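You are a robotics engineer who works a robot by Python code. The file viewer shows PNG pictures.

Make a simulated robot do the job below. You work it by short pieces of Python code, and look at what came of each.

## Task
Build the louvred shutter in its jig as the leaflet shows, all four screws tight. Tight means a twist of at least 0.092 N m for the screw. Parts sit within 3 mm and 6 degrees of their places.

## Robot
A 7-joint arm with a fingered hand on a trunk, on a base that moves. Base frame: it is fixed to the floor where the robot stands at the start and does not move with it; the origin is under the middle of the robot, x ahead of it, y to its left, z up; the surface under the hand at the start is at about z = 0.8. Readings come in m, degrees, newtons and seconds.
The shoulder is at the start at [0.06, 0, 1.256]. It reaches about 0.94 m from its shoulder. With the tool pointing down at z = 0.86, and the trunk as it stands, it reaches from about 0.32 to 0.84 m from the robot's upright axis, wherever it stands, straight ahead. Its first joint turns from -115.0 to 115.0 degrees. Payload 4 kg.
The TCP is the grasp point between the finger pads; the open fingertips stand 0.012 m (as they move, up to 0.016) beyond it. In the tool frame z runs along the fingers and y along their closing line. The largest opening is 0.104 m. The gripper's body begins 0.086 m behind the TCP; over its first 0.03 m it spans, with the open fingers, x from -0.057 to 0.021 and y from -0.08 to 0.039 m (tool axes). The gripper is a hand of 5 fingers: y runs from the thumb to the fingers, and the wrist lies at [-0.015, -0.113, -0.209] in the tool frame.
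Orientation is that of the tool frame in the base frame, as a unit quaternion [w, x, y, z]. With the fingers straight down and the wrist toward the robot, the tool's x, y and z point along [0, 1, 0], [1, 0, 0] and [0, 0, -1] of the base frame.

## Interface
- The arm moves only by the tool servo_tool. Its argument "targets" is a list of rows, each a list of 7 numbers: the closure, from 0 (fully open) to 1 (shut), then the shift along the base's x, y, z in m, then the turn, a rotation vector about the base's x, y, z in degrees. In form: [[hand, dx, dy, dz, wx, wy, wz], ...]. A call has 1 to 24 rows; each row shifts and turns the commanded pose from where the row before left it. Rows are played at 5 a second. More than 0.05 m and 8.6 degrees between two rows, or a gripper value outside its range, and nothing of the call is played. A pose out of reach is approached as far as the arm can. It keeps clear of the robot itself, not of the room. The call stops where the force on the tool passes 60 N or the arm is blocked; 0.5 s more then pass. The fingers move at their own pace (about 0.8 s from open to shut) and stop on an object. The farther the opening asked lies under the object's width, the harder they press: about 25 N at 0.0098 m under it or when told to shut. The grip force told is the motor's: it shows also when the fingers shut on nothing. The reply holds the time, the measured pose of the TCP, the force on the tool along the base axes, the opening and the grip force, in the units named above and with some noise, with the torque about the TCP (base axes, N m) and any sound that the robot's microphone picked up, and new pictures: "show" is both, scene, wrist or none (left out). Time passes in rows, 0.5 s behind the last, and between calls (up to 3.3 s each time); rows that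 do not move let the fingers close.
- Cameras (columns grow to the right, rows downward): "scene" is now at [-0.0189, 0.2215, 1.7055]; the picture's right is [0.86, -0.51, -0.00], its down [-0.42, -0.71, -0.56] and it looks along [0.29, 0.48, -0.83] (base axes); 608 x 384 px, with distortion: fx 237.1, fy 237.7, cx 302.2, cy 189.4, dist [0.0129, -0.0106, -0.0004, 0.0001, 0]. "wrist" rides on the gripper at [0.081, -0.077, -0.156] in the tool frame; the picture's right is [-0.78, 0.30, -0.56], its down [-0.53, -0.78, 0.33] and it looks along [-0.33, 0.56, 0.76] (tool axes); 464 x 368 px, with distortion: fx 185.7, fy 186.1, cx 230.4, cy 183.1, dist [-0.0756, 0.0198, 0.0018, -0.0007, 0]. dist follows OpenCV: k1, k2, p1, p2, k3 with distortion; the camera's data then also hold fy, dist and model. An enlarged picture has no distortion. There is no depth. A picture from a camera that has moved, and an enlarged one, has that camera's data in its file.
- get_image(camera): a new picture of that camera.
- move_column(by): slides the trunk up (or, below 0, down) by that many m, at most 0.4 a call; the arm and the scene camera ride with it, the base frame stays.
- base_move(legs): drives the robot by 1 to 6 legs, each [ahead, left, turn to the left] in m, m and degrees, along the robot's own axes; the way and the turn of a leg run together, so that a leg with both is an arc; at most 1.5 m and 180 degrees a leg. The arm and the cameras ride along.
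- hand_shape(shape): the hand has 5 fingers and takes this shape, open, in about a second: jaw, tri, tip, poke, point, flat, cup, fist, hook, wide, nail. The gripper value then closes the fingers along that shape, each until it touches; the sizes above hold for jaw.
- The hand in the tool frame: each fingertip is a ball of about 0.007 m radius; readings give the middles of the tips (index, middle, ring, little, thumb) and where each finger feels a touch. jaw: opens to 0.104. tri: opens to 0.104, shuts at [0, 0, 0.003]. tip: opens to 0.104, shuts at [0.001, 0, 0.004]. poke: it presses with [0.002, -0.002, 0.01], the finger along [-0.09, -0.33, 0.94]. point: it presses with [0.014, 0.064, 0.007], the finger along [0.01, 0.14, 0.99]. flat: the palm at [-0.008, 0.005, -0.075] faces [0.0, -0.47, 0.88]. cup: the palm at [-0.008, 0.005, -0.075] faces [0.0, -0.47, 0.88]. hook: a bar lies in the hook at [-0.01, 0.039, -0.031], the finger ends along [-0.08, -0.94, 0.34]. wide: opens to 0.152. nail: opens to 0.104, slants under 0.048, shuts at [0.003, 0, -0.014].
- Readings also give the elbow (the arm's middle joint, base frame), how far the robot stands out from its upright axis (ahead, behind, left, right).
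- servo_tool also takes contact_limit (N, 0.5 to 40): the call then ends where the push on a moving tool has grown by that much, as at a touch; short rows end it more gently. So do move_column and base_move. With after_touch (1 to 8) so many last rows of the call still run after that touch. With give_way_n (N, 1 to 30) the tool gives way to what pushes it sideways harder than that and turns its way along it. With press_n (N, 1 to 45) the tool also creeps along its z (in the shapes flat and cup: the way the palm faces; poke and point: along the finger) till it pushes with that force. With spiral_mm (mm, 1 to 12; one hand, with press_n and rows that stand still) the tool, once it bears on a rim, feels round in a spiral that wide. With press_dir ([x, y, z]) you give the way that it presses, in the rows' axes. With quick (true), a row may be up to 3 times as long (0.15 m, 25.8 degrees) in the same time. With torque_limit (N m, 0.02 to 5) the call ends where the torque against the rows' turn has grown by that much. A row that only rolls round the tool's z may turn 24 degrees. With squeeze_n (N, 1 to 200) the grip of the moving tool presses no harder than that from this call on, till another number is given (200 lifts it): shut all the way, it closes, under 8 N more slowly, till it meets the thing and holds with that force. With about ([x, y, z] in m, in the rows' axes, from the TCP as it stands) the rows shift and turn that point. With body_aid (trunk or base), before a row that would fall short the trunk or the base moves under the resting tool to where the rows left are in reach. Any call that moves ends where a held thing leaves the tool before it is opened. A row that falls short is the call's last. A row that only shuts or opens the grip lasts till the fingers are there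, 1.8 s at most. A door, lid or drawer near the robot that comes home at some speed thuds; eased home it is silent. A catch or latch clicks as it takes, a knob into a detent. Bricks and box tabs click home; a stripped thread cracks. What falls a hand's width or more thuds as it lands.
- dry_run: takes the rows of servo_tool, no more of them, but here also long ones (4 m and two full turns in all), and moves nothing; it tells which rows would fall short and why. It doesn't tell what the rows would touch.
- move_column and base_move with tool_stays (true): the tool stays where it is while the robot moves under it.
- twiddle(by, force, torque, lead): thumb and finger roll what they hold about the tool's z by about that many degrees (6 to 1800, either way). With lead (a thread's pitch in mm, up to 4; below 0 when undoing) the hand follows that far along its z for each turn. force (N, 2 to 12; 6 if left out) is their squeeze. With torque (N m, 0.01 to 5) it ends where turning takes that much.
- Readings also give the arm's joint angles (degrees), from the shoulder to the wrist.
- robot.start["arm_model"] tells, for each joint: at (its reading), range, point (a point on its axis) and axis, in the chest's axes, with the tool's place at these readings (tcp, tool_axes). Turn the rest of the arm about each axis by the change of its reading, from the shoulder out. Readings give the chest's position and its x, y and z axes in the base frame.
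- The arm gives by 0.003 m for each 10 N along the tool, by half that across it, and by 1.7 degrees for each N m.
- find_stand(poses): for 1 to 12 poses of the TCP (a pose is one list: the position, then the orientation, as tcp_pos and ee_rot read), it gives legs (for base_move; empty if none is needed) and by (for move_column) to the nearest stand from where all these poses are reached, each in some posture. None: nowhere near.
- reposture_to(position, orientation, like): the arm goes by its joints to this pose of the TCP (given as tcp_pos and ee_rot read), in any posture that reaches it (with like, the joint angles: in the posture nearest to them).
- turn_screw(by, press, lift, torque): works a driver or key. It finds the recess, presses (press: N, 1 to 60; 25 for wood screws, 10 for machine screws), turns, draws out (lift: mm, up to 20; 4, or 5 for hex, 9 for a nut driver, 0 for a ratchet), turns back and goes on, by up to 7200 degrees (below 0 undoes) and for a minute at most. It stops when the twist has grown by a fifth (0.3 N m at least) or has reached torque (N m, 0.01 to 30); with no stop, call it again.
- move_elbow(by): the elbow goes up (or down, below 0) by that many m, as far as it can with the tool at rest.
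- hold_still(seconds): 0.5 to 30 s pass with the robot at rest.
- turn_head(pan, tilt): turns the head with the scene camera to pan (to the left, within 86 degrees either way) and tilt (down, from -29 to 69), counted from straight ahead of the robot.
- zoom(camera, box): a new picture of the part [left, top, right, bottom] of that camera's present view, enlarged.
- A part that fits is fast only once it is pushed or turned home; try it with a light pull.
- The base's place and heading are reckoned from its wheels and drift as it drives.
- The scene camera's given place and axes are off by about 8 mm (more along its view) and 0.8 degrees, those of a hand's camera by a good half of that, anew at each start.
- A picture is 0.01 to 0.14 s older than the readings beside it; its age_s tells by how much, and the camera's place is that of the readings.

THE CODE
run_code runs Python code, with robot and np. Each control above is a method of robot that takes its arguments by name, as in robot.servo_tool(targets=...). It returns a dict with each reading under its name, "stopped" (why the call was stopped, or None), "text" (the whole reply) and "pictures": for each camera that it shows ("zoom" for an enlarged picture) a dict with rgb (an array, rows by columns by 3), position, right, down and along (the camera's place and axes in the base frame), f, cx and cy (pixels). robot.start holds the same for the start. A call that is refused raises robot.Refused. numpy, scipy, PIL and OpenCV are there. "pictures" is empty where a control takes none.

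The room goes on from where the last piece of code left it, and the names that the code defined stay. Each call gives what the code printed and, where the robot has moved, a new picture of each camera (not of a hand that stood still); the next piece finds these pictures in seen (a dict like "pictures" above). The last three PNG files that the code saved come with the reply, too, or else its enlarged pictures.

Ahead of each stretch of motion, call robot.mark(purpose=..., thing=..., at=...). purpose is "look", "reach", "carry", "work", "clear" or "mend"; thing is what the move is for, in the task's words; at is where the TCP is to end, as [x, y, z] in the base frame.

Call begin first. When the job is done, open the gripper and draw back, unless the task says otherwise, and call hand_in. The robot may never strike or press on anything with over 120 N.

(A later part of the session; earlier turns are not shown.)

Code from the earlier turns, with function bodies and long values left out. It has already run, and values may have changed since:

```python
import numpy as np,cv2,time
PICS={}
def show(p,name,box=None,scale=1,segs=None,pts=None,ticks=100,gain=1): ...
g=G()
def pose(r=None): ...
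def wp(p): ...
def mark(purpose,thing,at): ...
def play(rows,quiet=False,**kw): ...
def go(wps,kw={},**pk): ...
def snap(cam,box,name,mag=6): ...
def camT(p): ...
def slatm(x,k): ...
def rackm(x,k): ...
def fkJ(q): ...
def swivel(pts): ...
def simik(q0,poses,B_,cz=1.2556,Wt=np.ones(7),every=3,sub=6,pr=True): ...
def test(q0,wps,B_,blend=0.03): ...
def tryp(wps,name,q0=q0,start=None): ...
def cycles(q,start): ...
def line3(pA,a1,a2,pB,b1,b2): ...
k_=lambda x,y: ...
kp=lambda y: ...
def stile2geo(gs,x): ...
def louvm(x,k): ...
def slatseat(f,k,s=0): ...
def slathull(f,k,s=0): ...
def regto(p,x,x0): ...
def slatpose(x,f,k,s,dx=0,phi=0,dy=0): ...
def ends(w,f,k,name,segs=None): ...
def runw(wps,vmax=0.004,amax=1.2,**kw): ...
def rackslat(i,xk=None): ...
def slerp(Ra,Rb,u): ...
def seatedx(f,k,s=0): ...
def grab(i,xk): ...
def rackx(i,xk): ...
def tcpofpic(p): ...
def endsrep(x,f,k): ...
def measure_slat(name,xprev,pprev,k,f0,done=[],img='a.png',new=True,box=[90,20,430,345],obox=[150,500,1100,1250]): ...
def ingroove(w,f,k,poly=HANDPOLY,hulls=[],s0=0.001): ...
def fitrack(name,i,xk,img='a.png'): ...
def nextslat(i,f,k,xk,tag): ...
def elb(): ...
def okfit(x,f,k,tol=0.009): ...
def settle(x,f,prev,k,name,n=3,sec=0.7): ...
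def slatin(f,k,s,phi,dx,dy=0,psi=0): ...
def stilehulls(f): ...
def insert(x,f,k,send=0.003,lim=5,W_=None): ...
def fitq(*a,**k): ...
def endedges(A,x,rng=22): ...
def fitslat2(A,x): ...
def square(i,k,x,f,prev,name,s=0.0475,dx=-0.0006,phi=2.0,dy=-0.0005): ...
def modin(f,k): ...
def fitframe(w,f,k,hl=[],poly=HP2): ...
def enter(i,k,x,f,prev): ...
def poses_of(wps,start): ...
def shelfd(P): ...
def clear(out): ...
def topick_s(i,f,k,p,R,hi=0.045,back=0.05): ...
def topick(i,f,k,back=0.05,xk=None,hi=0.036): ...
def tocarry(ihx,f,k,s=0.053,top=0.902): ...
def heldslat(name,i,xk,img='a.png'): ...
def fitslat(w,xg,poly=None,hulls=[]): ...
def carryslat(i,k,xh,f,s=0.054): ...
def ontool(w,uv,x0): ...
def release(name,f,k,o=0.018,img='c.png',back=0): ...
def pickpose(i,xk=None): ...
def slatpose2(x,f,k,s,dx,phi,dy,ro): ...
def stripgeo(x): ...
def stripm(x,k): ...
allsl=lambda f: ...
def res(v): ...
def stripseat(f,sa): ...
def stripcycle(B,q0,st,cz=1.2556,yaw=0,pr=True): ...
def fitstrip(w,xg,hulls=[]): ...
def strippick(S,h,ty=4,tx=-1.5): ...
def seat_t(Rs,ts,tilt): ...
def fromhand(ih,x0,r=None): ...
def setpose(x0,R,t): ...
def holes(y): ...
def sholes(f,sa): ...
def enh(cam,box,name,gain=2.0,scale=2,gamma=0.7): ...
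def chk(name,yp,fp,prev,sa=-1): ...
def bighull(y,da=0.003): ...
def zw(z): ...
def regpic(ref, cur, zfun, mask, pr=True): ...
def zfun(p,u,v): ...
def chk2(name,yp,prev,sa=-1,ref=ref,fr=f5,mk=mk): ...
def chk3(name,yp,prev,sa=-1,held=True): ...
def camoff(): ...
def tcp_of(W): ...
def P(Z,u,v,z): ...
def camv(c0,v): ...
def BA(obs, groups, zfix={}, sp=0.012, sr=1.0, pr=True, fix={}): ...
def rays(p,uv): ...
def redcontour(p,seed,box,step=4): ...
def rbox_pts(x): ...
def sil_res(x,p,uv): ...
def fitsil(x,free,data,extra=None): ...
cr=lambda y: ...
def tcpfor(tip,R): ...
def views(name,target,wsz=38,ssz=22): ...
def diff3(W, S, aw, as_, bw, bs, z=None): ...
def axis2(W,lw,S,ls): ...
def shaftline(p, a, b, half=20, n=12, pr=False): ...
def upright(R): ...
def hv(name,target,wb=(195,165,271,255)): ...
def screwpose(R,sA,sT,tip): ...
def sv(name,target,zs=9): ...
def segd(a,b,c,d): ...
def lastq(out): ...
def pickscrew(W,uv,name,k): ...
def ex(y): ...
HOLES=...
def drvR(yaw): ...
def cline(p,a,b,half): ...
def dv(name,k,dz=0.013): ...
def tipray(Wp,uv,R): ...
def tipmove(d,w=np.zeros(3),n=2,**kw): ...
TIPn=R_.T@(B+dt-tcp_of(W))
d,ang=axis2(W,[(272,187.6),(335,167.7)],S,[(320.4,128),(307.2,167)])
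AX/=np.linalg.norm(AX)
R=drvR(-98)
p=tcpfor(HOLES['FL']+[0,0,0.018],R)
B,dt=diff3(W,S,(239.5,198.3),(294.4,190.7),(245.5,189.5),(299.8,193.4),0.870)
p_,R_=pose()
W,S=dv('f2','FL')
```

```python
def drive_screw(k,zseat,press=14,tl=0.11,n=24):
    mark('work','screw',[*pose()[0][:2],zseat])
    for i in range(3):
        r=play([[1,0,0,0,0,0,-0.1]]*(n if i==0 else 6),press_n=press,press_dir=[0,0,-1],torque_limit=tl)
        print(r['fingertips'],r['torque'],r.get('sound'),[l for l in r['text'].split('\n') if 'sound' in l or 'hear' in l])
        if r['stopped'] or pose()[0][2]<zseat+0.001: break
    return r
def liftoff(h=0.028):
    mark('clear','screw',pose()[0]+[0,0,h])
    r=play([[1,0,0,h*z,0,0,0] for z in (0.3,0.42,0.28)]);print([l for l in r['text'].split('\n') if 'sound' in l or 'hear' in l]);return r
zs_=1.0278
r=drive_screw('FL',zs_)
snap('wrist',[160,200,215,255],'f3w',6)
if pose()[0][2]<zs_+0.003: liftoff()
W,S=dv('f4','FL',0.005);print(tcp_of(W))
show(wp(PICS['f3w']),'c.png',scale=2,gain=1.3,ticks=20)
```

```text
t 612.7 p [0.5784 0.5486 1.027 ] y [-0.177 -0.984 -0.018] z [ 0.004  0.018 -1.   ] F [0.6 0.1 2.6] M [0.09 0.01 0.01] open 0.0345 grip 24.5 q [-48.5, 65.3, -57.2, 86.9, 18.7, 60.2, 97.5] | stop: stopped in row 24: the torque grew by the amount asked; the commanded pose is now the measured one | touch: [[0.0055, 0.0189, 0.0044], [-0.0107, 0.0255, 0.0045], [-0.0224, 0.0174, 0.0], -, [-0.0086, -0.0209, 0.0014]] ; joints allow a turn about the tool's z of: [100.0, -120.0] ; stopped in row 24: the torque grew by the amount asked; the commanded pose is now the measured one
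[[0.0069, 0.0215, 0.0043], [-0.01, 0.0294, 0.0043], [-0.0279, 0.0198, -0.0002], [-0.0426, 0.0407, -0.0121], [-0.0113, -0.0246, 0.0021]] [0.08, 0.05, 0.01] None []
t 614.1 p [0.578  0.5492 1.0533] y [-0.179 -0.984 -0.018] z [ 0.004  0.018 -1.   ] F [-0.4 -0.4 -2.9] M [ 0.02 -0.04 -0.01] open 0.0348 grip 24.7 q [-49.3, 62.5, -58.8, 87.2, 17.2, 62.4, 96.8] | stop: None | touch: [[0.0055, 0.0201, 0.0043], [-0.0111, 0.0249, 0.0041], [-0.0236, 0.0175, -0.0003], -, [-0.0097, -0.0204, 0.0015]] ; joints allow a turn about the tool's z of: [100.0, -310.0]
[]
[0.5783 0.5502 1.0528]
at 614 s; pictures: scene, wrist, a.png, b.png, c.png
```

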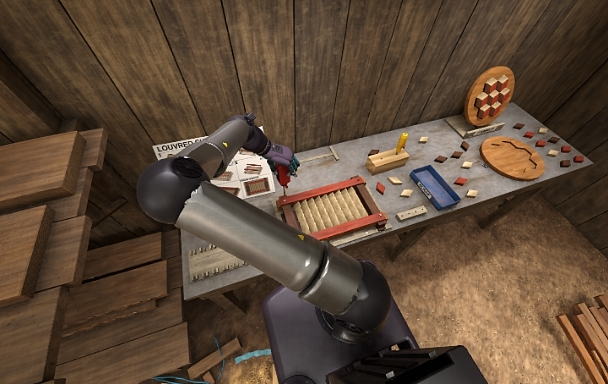

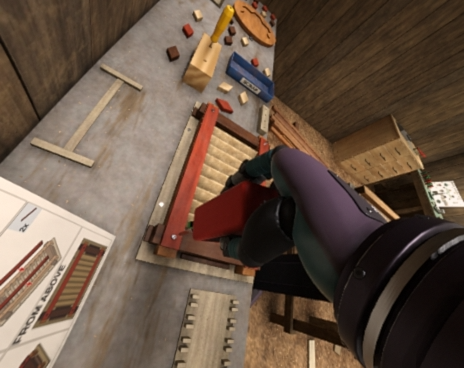

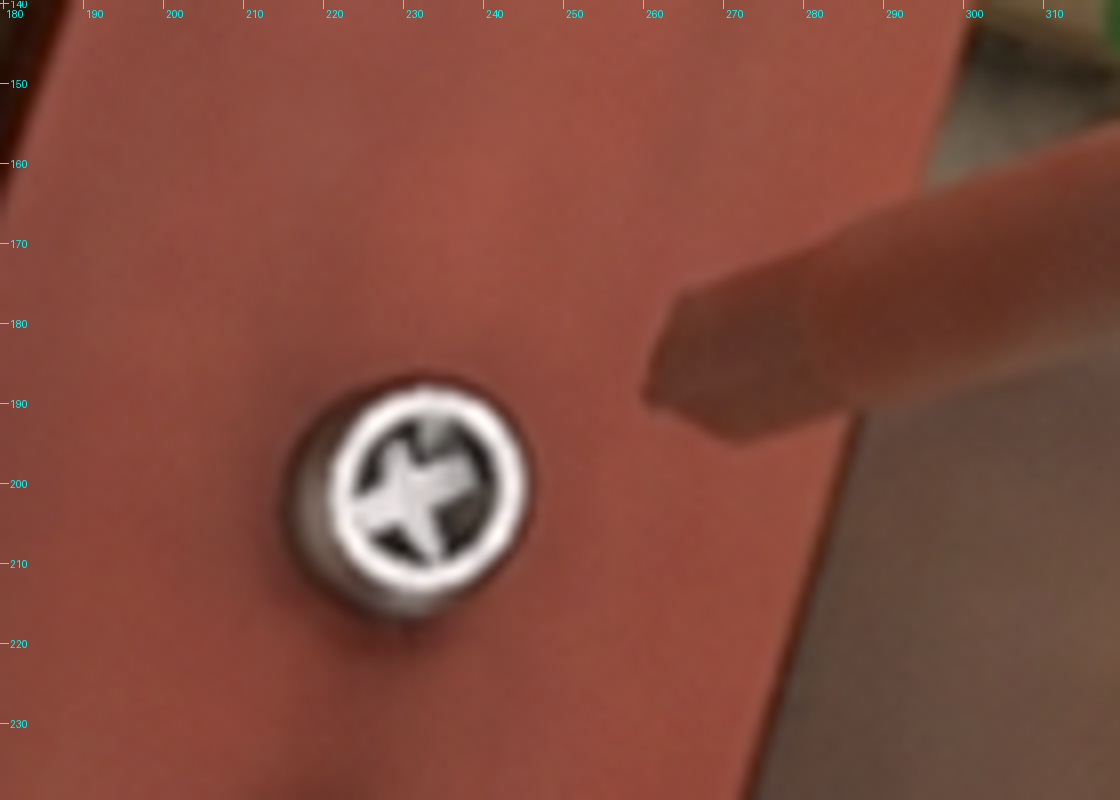

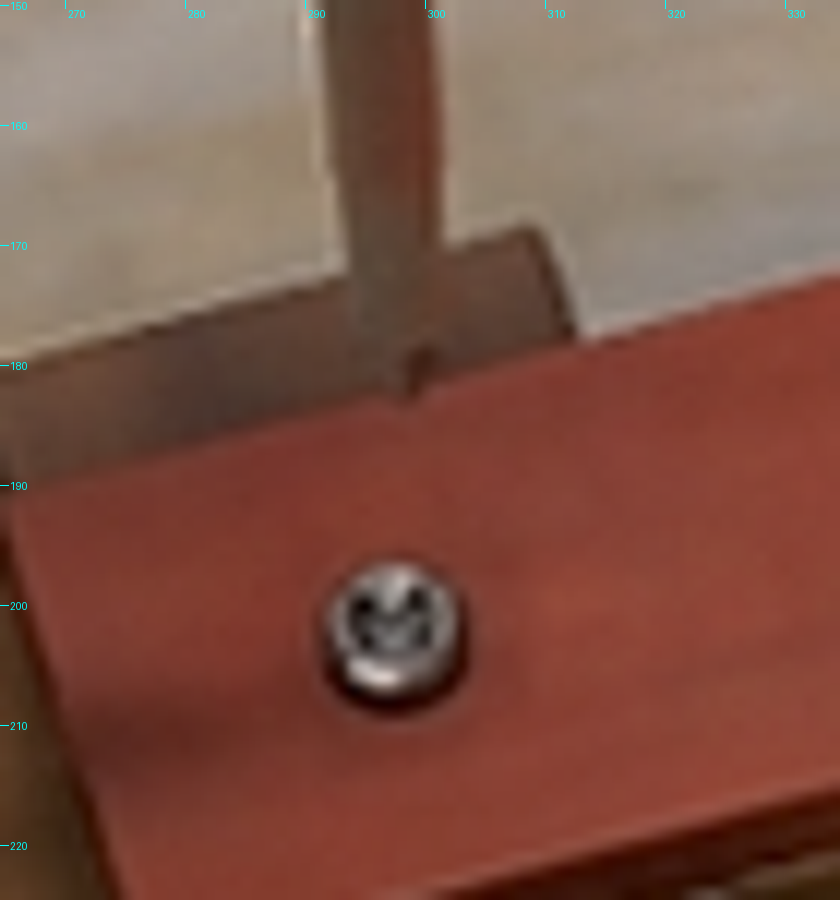

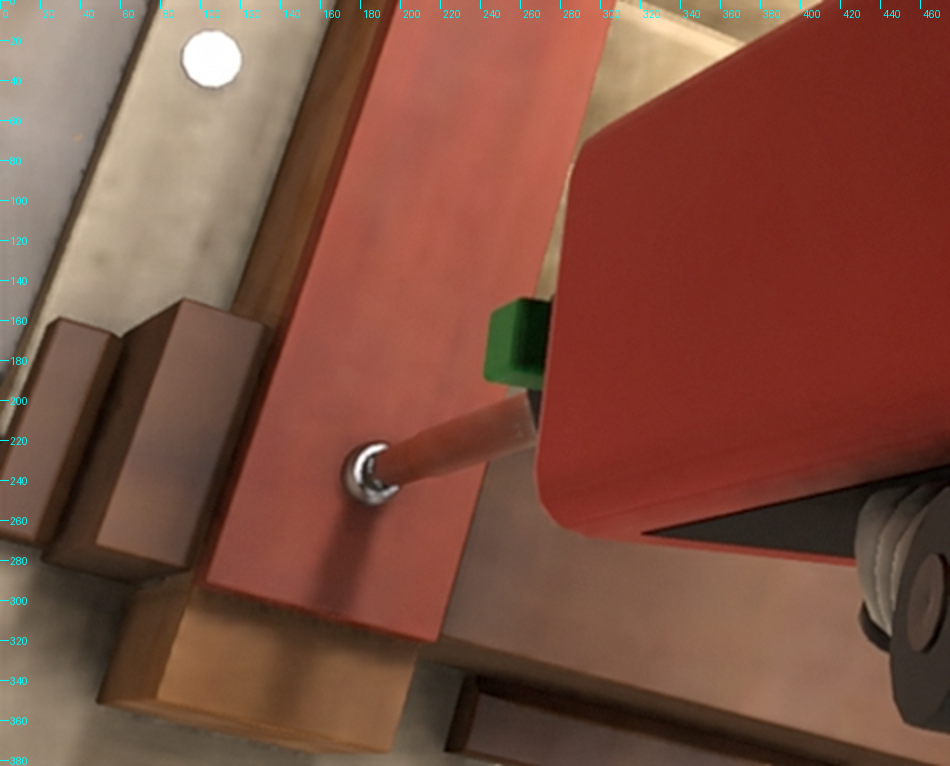

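```python
TIP=np.array([-0.0065,0.0028,0.169])
R=drvR(-104);p=tcpfor(HOLES['NL']+[0,0,0.018],R)
mark('carry','electric driver',p)
r=go([(p+[0.03,0,0.010],R),(p,R)],vmax=0.04,ease=3)
W,S=dv('g1','NL');print(tcp_of(W))
```

```text
t 616.2 p [0.383  0.5542 1.0438] y [-0.24  -0.971 -0.018] z [ 0.002  0.018 -1.   ] F [ 0.8  0.6 -2.8] M [-0.01 -0.02 -0.02] open 0.0347 grip 25.1 q [-74.0, 51.0, -64.2, 124.1, 17.4, 49.4, 103.6] | stop: None | touch: [[0.006, 0.0191, 0.004], [-0.0117, 0.0253, 0.0034], [-0.0231, 0.0174, 0.0004], -, [-0.011, -0.0197, 0.0]] ; joints allow a turn about the tool's z of: [140.0, -360.0]
[0.3815 0.5549 1.0441]
at 616 s; pictures: scene, wrist, a.png, b.png
```

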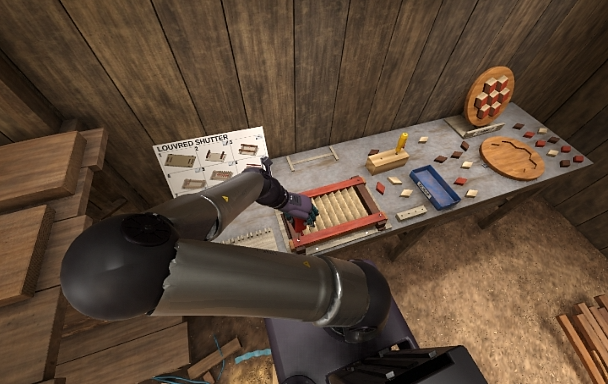

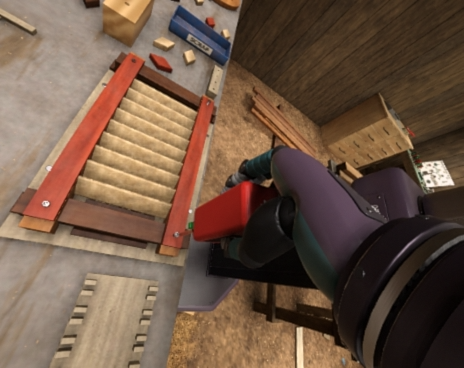

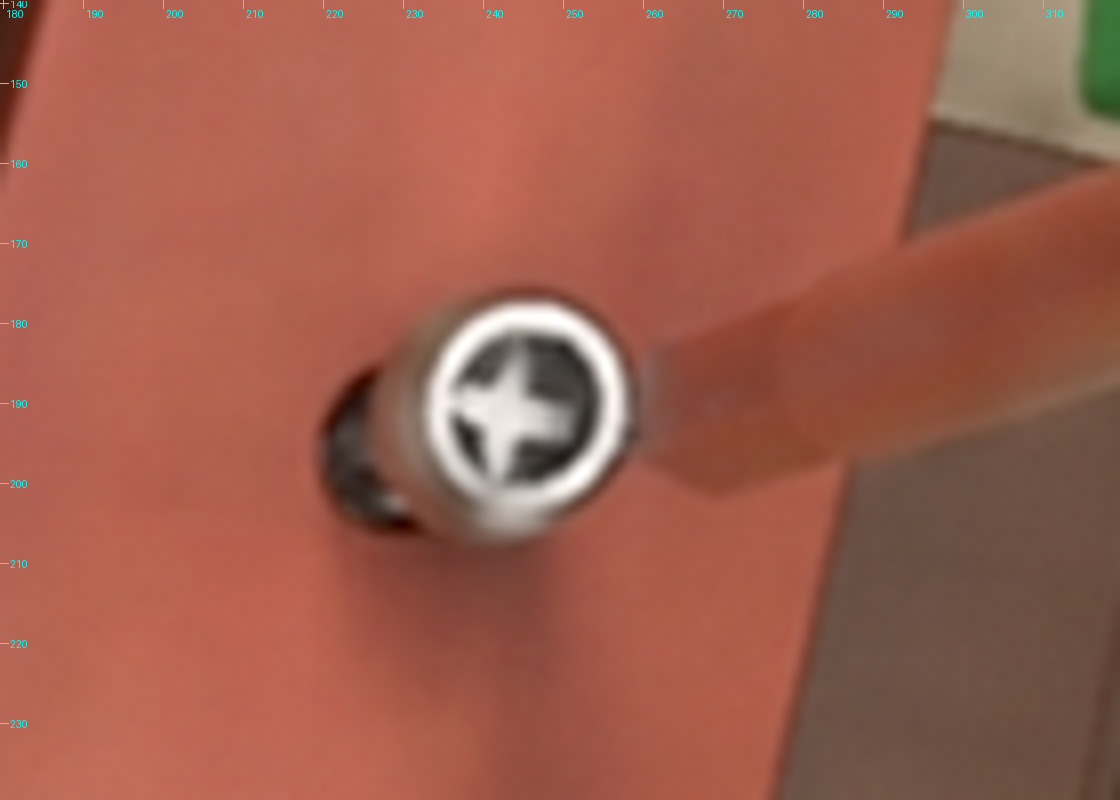

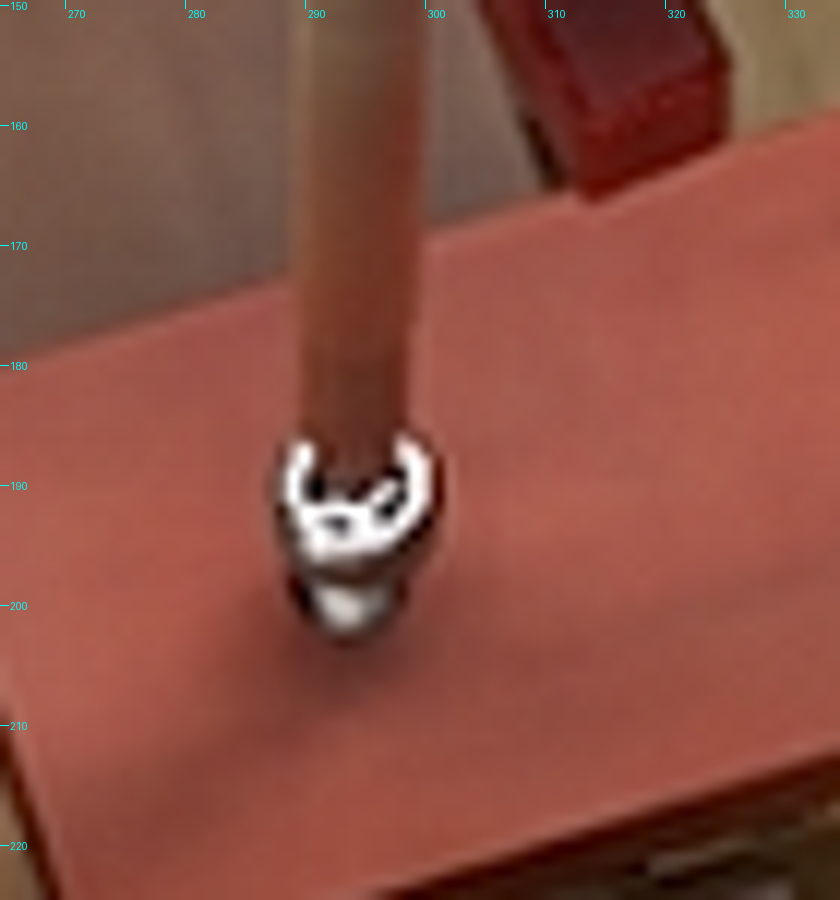

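```python
B,dt=diff3(W,S,(259.5,194.4),(293.8,191),(245.4,190.5),(294.3,190.0),0.870)
p_,R_=pose();print(R_.T@(B+dt-tcp_of(W)),upright(R_))
r=tipmove([-dt[0],-dt[1],-max(0,dt[2]-0.003)])
W,S=dv('g2','NL');print(tcp_of(W))
```

```text
target [0.3754 0.5559 0.87  ] d mm [-2.7  1.2  5.5] res [-0.   0.1  0.2 -0.1]
[-0.0086  0.0031  0.1686] [ 0.0387 -0.2673  0.    ]
t 617.0 p [0.3845 0.5541 1.0411] y [-0.24  -0.971 -0.018] z [ 0.     0.019 -1.   ] F [-0.1  0.7 -4. ] M [-0.01  0.   -0.03] open 0.0347 grip 25.0 q [-73.2, 51.5, -63.6, 123.6, 17.6, 49.2, 103.5] | stop: None | touch: [[0.006, 0.0188, 0.0038], [-0.0113, 0.0251, 0.0039], [-0.0229, 0.0173, 0.0005], -, [-0.0096, -0.0204, 0.0012]] ; joints allow a turn about the tool's z of: [140.0, -360.0]
[0.3859 0.5538 1.0415]
at 617 s; pictures: scene, wrist, a.png, b.png
```

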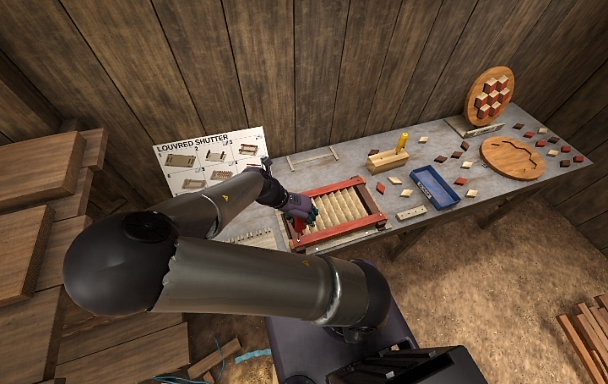

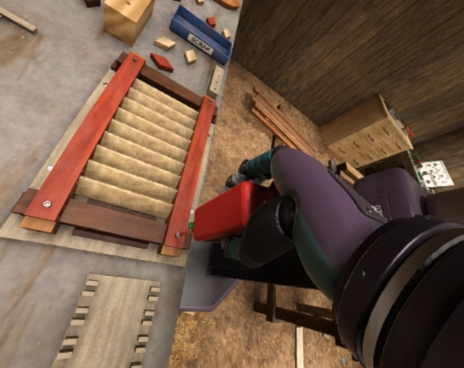

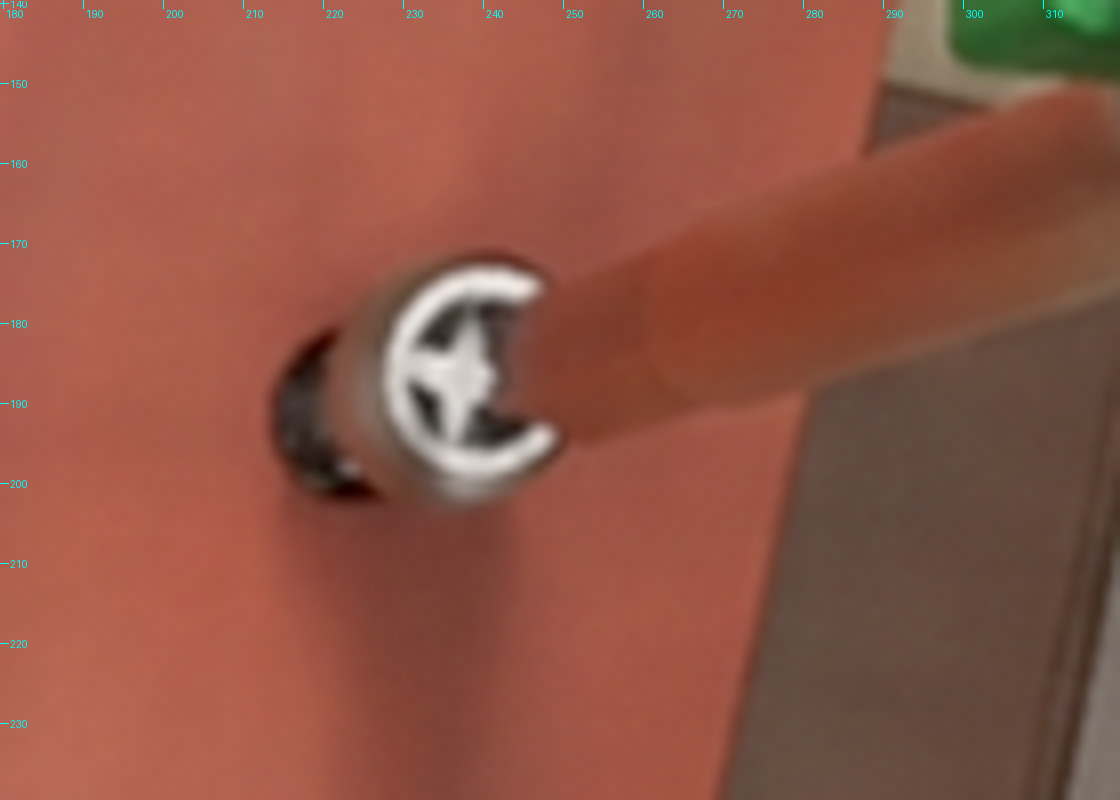

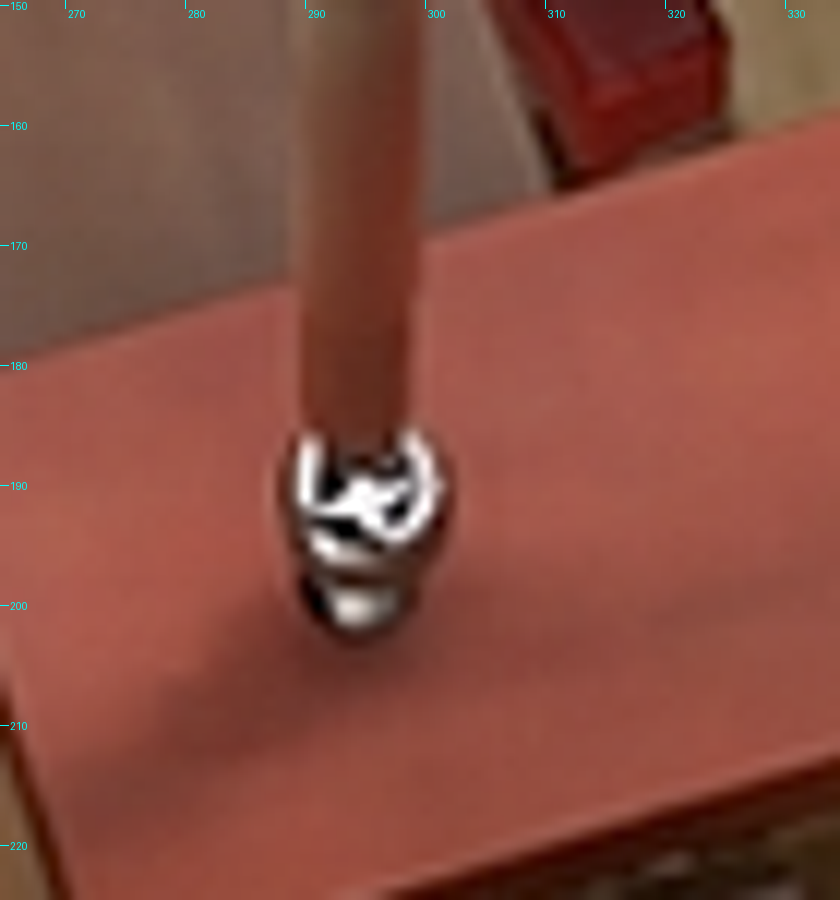

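```python
B,dt=diff3(W,S,(243,188),(294.2,188.8),(240,185.8),(295,189.8),0.870)
def drive_screw(k,zseat,corr=(0,0),press=14,tl=0.11,n=24):
    mark('work','screw',[*pose()[0][:2],zseat])
    d=g.Rw.T@np.array([corr[0],corr[1],0])
    for i in range(3):
        rows=[[1,0,0,0,0,0,-0.1] for _ in range(n if i==0 else 5)]
        if i==0: rows[0][1:4]=list(d)
        r=play(rows,press_n=press,press_dir=[0,0,-1],torque_limit=tl)
        print(r['torque'],[l for l in r['text'].split('\n') if 'sound' in l or 'hear' in l])
        if r['stopped'] or (pose()[0][2]<zseat+0.001 and i>0): break
    return r
zs_=1.0268
r=drive_screw('NL',zs_,corr=-dt[:2]*0.9,tl=0.14)
if pose()[0][2]<zs_+0.003: liftoff()
W,S=dv('g4','NL',0.005);print(tcp_of(W))
```

```text
target [0.3781 0.5553 0.87  ] d mm [-0.2  0.8  2.5] res [ 0.  -0.1 -0.3  0.1]
t 622.1 p [0.3854 0.5526 1.026 ] y [-0.279 -0.96  -0.02 ] z [ 0.009  0.018 -1.   ] F [ 0.3 -0.   6.7] M [0.01 0.06 0.1 ] open 0.0348 grip 25.4 q [-70.8, 53.7, -61.1, 122.8, 20.0, 48.4, 104.7] | stop: None | touch: [[0.0057, 0.0182, 0.0037], [-0.0123, 0.0248, 0.0031], [-0.0233, 0.0165, 0.0003], -, [-0.0109, -0.0202, 0.0011]] ; joints allow a turn about the tool's z of: [140.0, -360.0]
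[-0.02, 0.06, 0.1] []
t 623.5 p [0.3851 0.5525 1.0255] y [-0.287 -0.958 -0.016] z [ 0.006  0.015 -1.   ] F [ 0.2 -0.3 10.4] M [0.02 0.06 0.15] open 0.0351 grip 25.0 q [-70.8, 54.0, -61.0, 122.6, 20.1, 48.8, 105.0] | stop: None | touch: [[0.0062, 0.02, 0.0041], [-0.0106, 0.0255, 0.0046], [-0.0213, 0.0168, -0.0003], -, [-0.0083, -0.0191, 0.0011]] ; joints allow a turn about the tool's z of: [130.0, -360.0]
[-0.01, 0.06, 0.15] []
t 625.0 p [0.3862 0.5519 1.0493] y [-0.287 -0.958 -0.018] z [ 0.006  0.017 -1.   ] F [ 0.   0.  -2.9] M [ 0.02 -0.02 -0.01] open 0.0343 grip 24.9 q [-73.2, 51.1, -64.9, 122.8, 17.6, 51.8, 104.9] | stop: None | touch: [[0.006, 0.0197, 0.0037], [-0.0111, 0.0249, 0.0041], [-0.0223, 0.0174, -0.0004], -, [-0.0083, -0.0194, 0.0005]] ; joints allow a turn about the tool's z of: [130.0, -360.0]
[]
[0.3861 0.5519 1.0494]
at 625 s; pictures: scene, wrist, a.png, b.png
```

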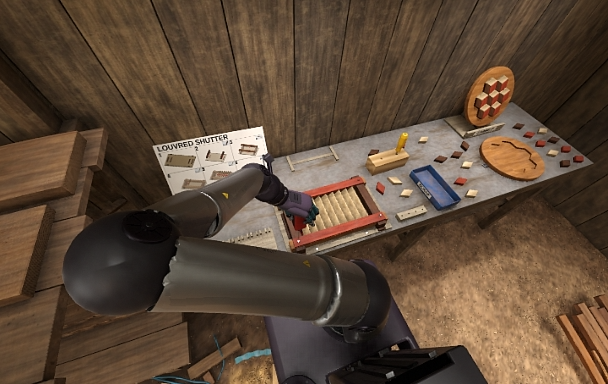

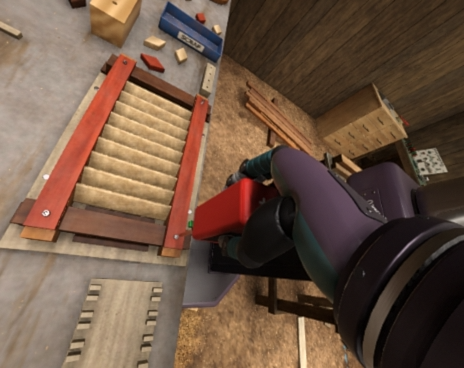

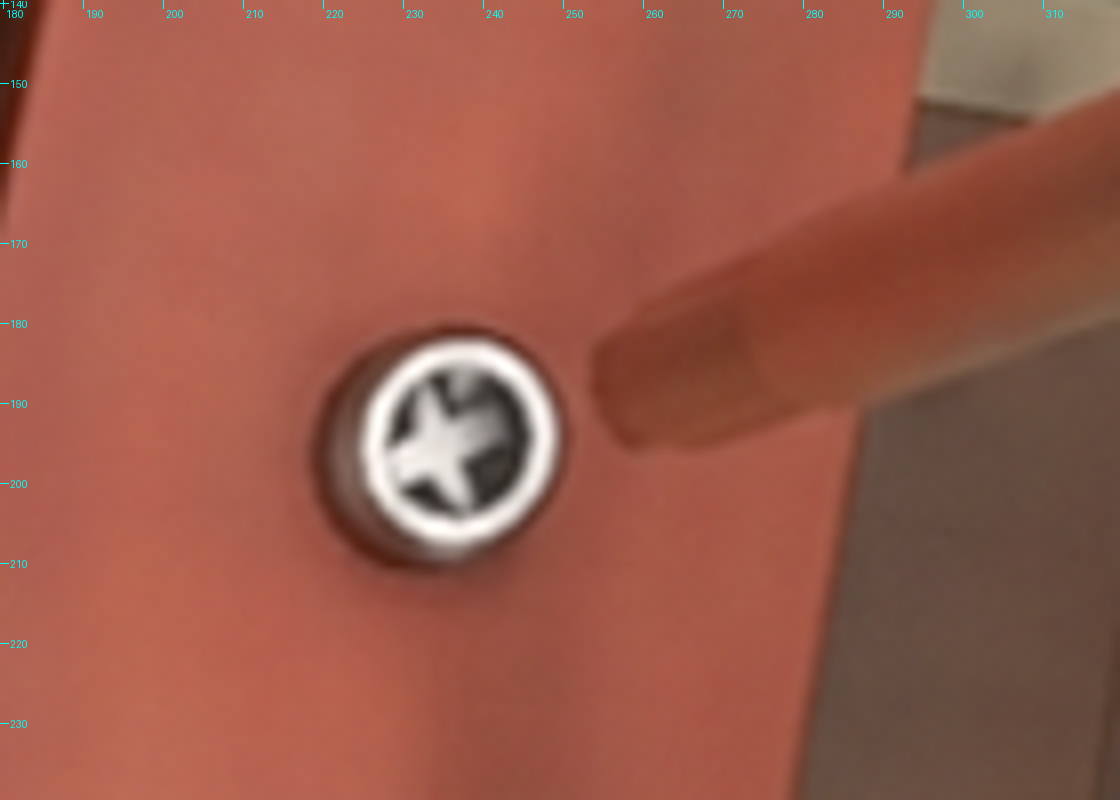

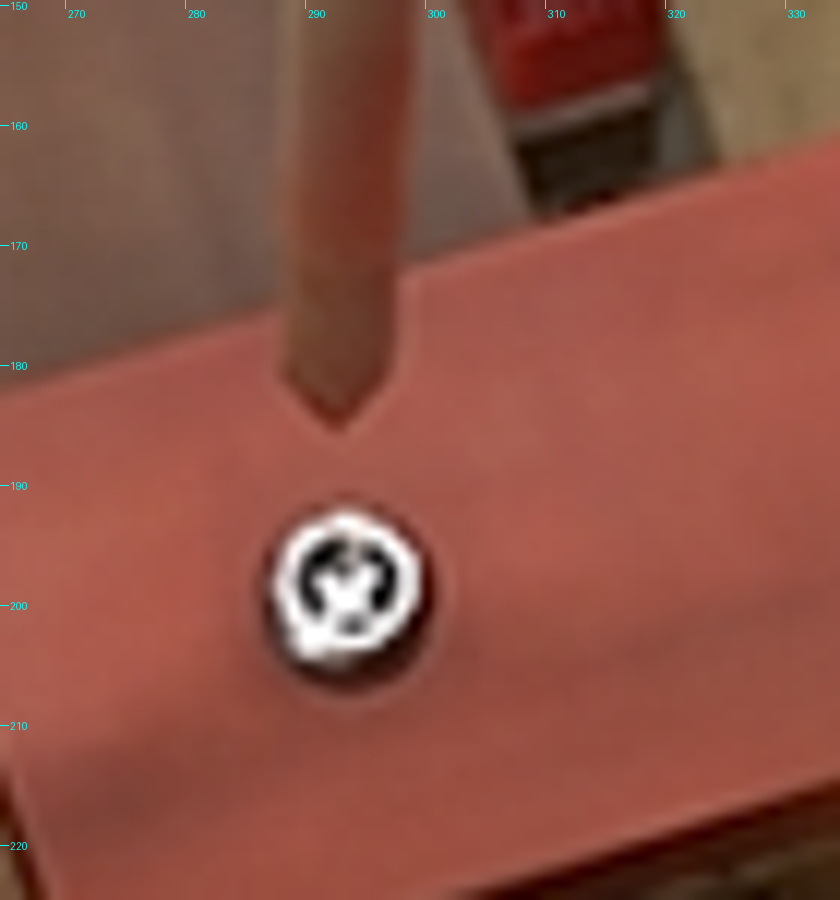

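```python
B,dt=diff3(W,S,(256,189),(292.6,185.5),(237.1,194.5),(293.4,198),0.8612)
p_,R_=pose();TIPn=R_.T@(B+dt-tcp_of(W));print(TIPn)
TIP=0.6*TIPn+0.4*np.array([-0.0075,0.003,0.1685]);print(TIP)
R=drvR(-98);p=tcpfor(HOLES['NR']+[0.0005,-0.0005,0.018],R)
mark('carry','electric driver',p)
r=go([(p+[0,0.04,0.010],R),(p,R)],vmax=0.04,ease=3)
W,S=dv('h1','NR');print(tcp_of(W))
```

```text
target [0.3774 0.5553 0.8612] d mm [ 0.5  0.2 18.8] res [-0.  0.  0. -0.]
[-0.0091  0.0019  0.1694]
[-0.0085  0.0023  0.1691]
t 628.4 p [0.3779 0.2048 1.0436] y [-0.143 -0.989 -0.018] z [ 0.003  0.018 -1.   ] F [-0.3  0.7 -4.6] M [-0.02 -0.04  0.03] open 0.0341 grip 25.4 q [-4.2, 45.4, -52.1, 116.8, 7.8, 14.6, 58.7] | stop: None | touch: [[0.0062, 0.019, 0.0048], [-0.0105, 0.0257, 0.0043], [-0.0219, 0.0177, 0.0003], -, [-0.01, -0.0204, 0.0007]] ; joints allow a turn about the tool's z of: [160.0, -70.0]
[0.3769 0.2048 1.0439]
at 628 s; pictures: scene, wrist, a.png, b.png
```

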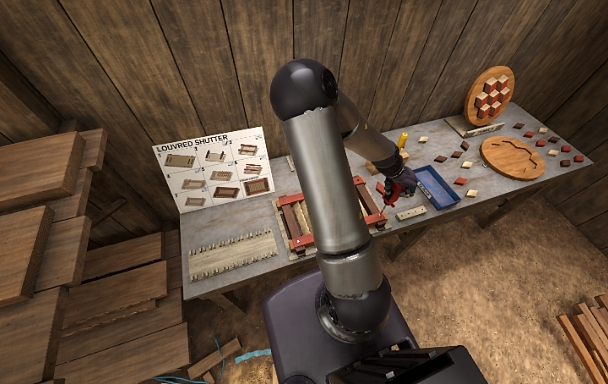

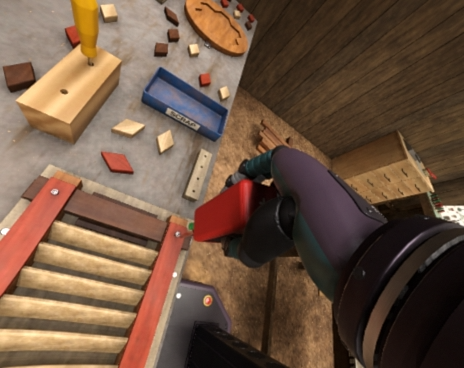

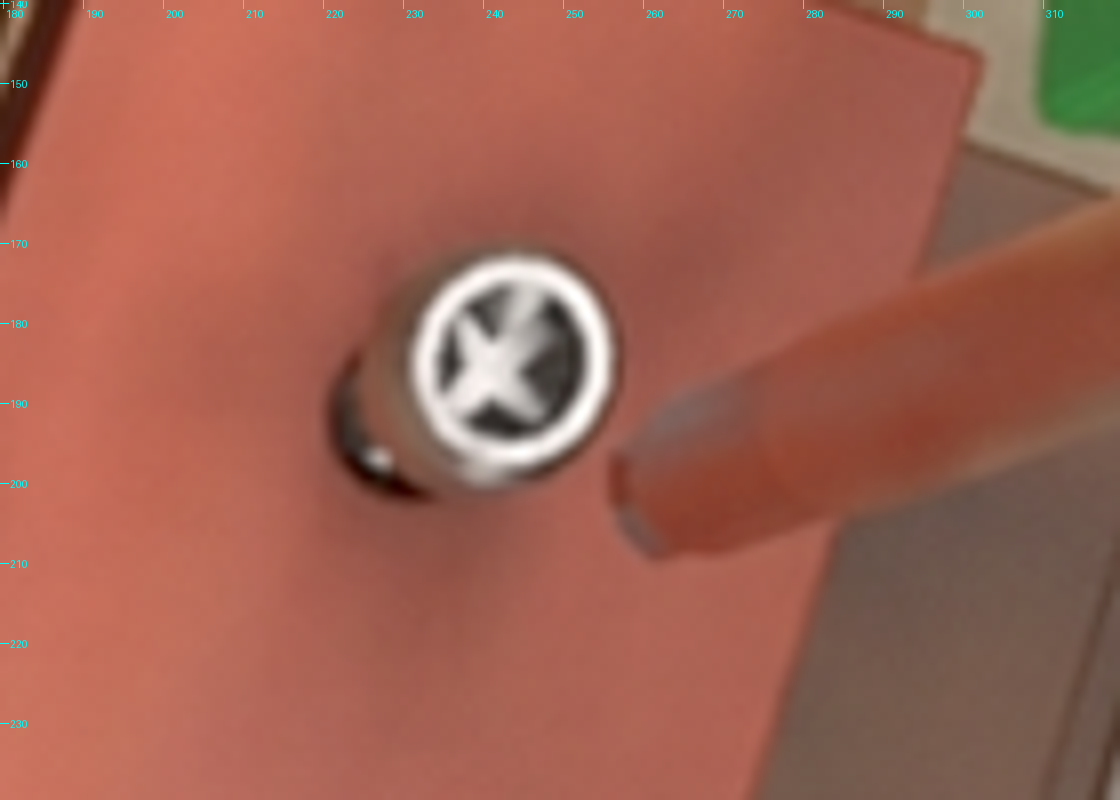

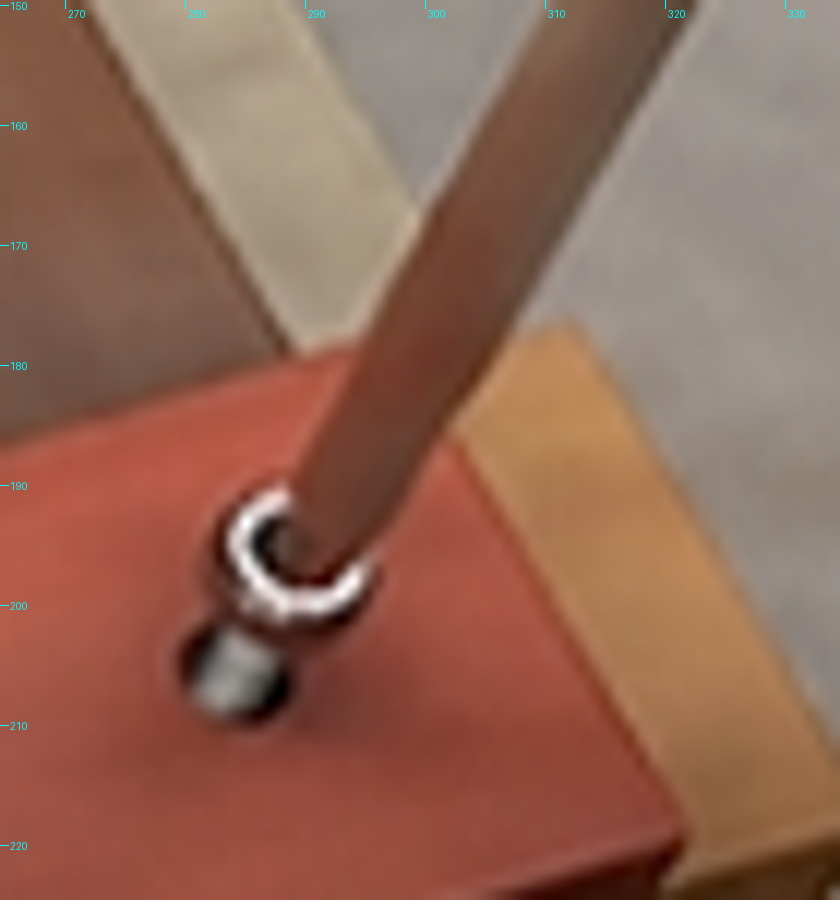

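```python
B,dt=diff3(W,S,(258.5,202),(290,198.3),(243.8,184.6),(289.5,195.5),0.870)
p_,R_=pose();print(R_.T@(B+dt-tcp_of(W)),upright(R_))
r=tipmove([-dt[0],-dt[1],-max(0,dt[2]-0.003)])
W,S=dv('h2','NR');print(tcp_of(W))
```

```text
target [0.3706 0.2053 0.87  ] d mm [-4.2  4.5  5.9] res [ 0.2 -0.2 -0.6  0. ]
[-0.0111 -0.0004  0.168 ] [ 0.1007 -0.1005  0.    ]
t 629.4 p [0.384  0.2013 1.0404] y [-0.143 -0.989 -0.018] z [ 0.003  0.018 -1.   ] F [ 1.   0.8 -3.4] M [ 0.   -0.01  0.02] open 0.0341 grip 24.9 q [-3.3, 46.3, -51.4, 115.6, 8.1, 14.8, 58.7] | stop: None | touch: [[0.0056, 0.0189, 0.0034], [-0.0105, 0.0259, 0.0044], [-0.0222, 0.0176, 0.0002], -, [-0.0103, -0.0196, 0.0013]] ; joints allow a turn about the tool's z of: [160.0, -70.0]
[0.3828 0.2017 1.04  ]
at 629 s; pictures: scene, wrist, a.png, b.png
```

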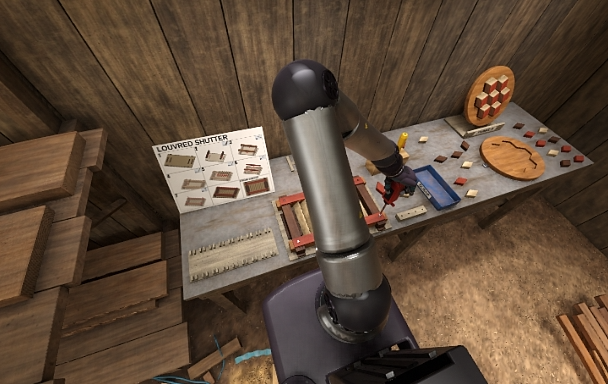

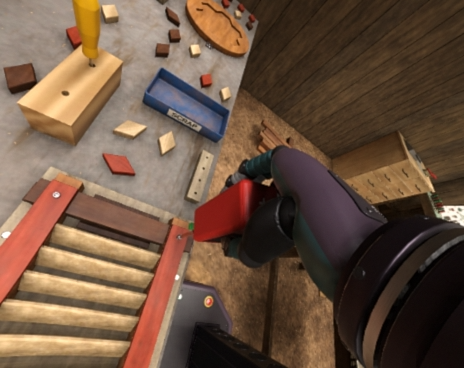

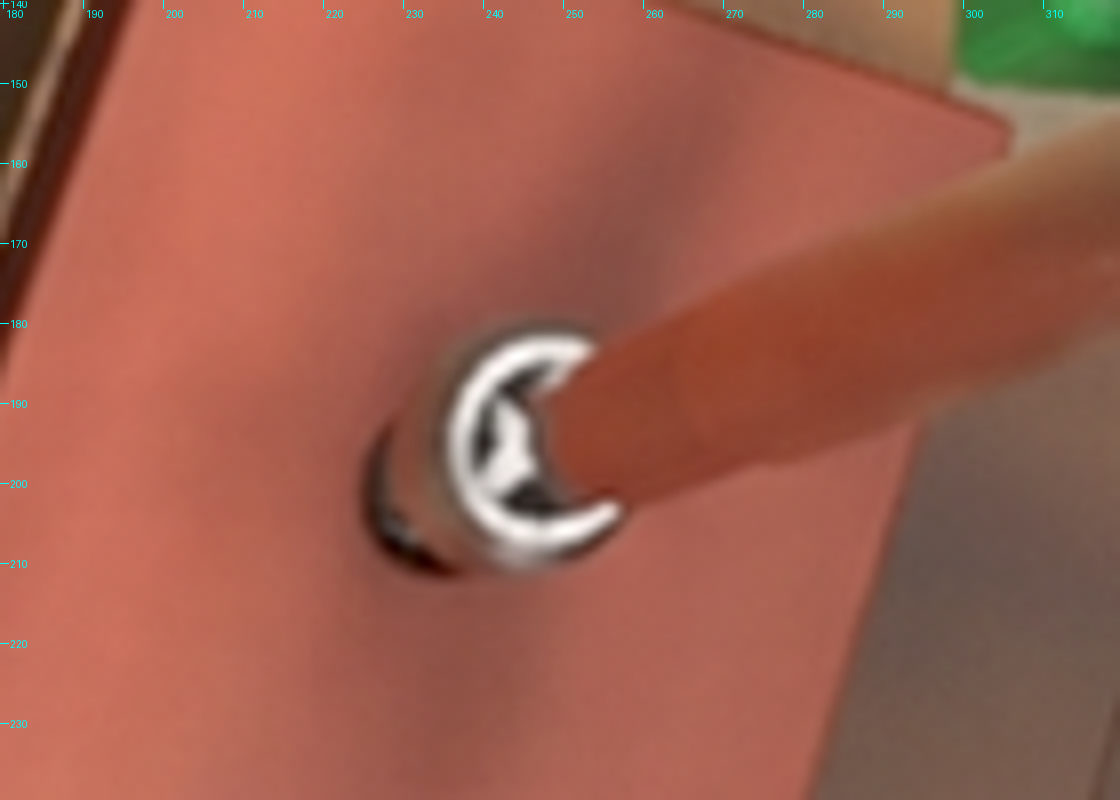

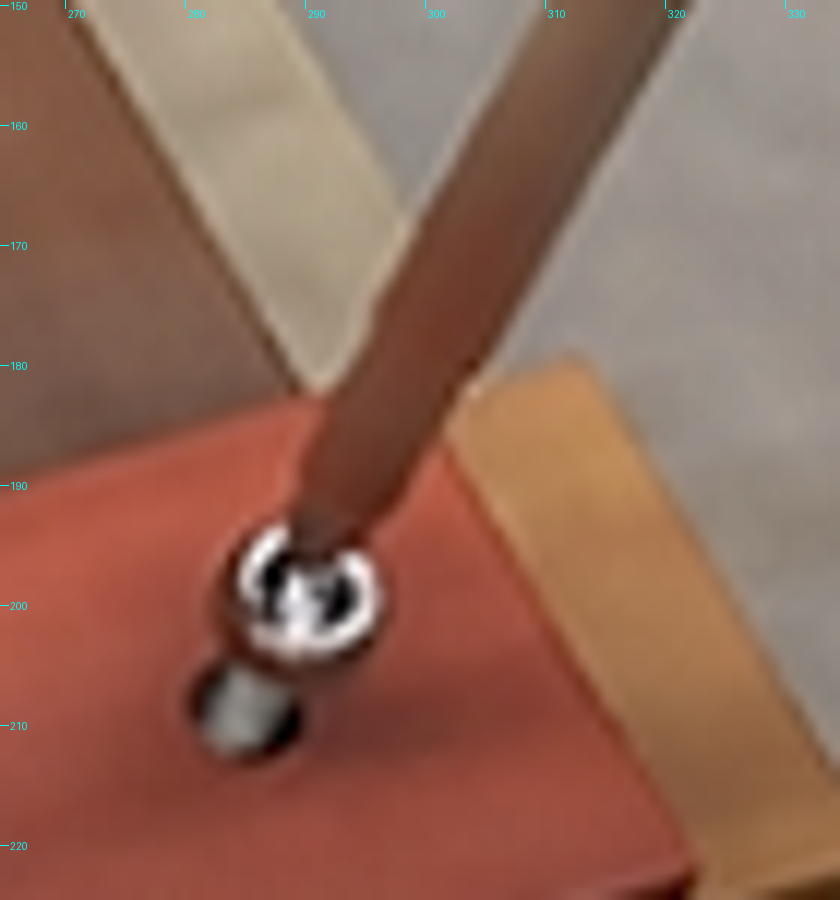

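```python
B,dt=diff3(W,S,(248,195.5),(289.8,197.2),(248.1,194.6),(290.3,198.8),0.870)
B2,dh=diff3(W,S,(248.1,194.6),(290.3,198.8),(235.3,201.3),(285,208.7),0.8572)
p_,R_=pose()
ls=cline(S,(325,135),(301,176),9)
lw=cline(W,(275,185.5),(312,170.5),19)
d,ang=axis2(W,lw,S,ls);print(d,R_.T@d,ang)
show(W,'a.png',box=[220,110,380,230],scale=7,gain=1.3,ticks=10);show(S,'b.png',box=[260,90,380,220],scale=7,gain=1.2,ticks=10)
```

```text
target [0.3718 0.2063 0.87  ] d mm [0.5 0.6 1.7] res [-0.   0.   0.1 -0. ]
target [0.3711 0.2069 0.8572] d mm [ 0.6 -0.7 12.4] res [-0.1  0.1  0.2 -0. ]
[ 0.6  0.5  0.5  0.4  0.4  0.2  0.1  0.1  0.1 -0.  -0.1 -0.2] [11.2 11.  11.  10.8 10.8 10.8 10.6 10.6 10.6 10.8 10.6 10.4]
[0.7 0.5 0.5 0.6 1.8 1.4 1.3 1.3 1.4 1.5 1.1 0.2] [23.8 24.2 24.6 24.8 26.8 24.8 23.8 23.4 23.6 23.4 23.  24. ]
[-0.019   0.0346 -0.9992] [-0.0243 -0.0134  0.9996] 88.60945986457529
at 629 s; pictures: a.png, b.png
```

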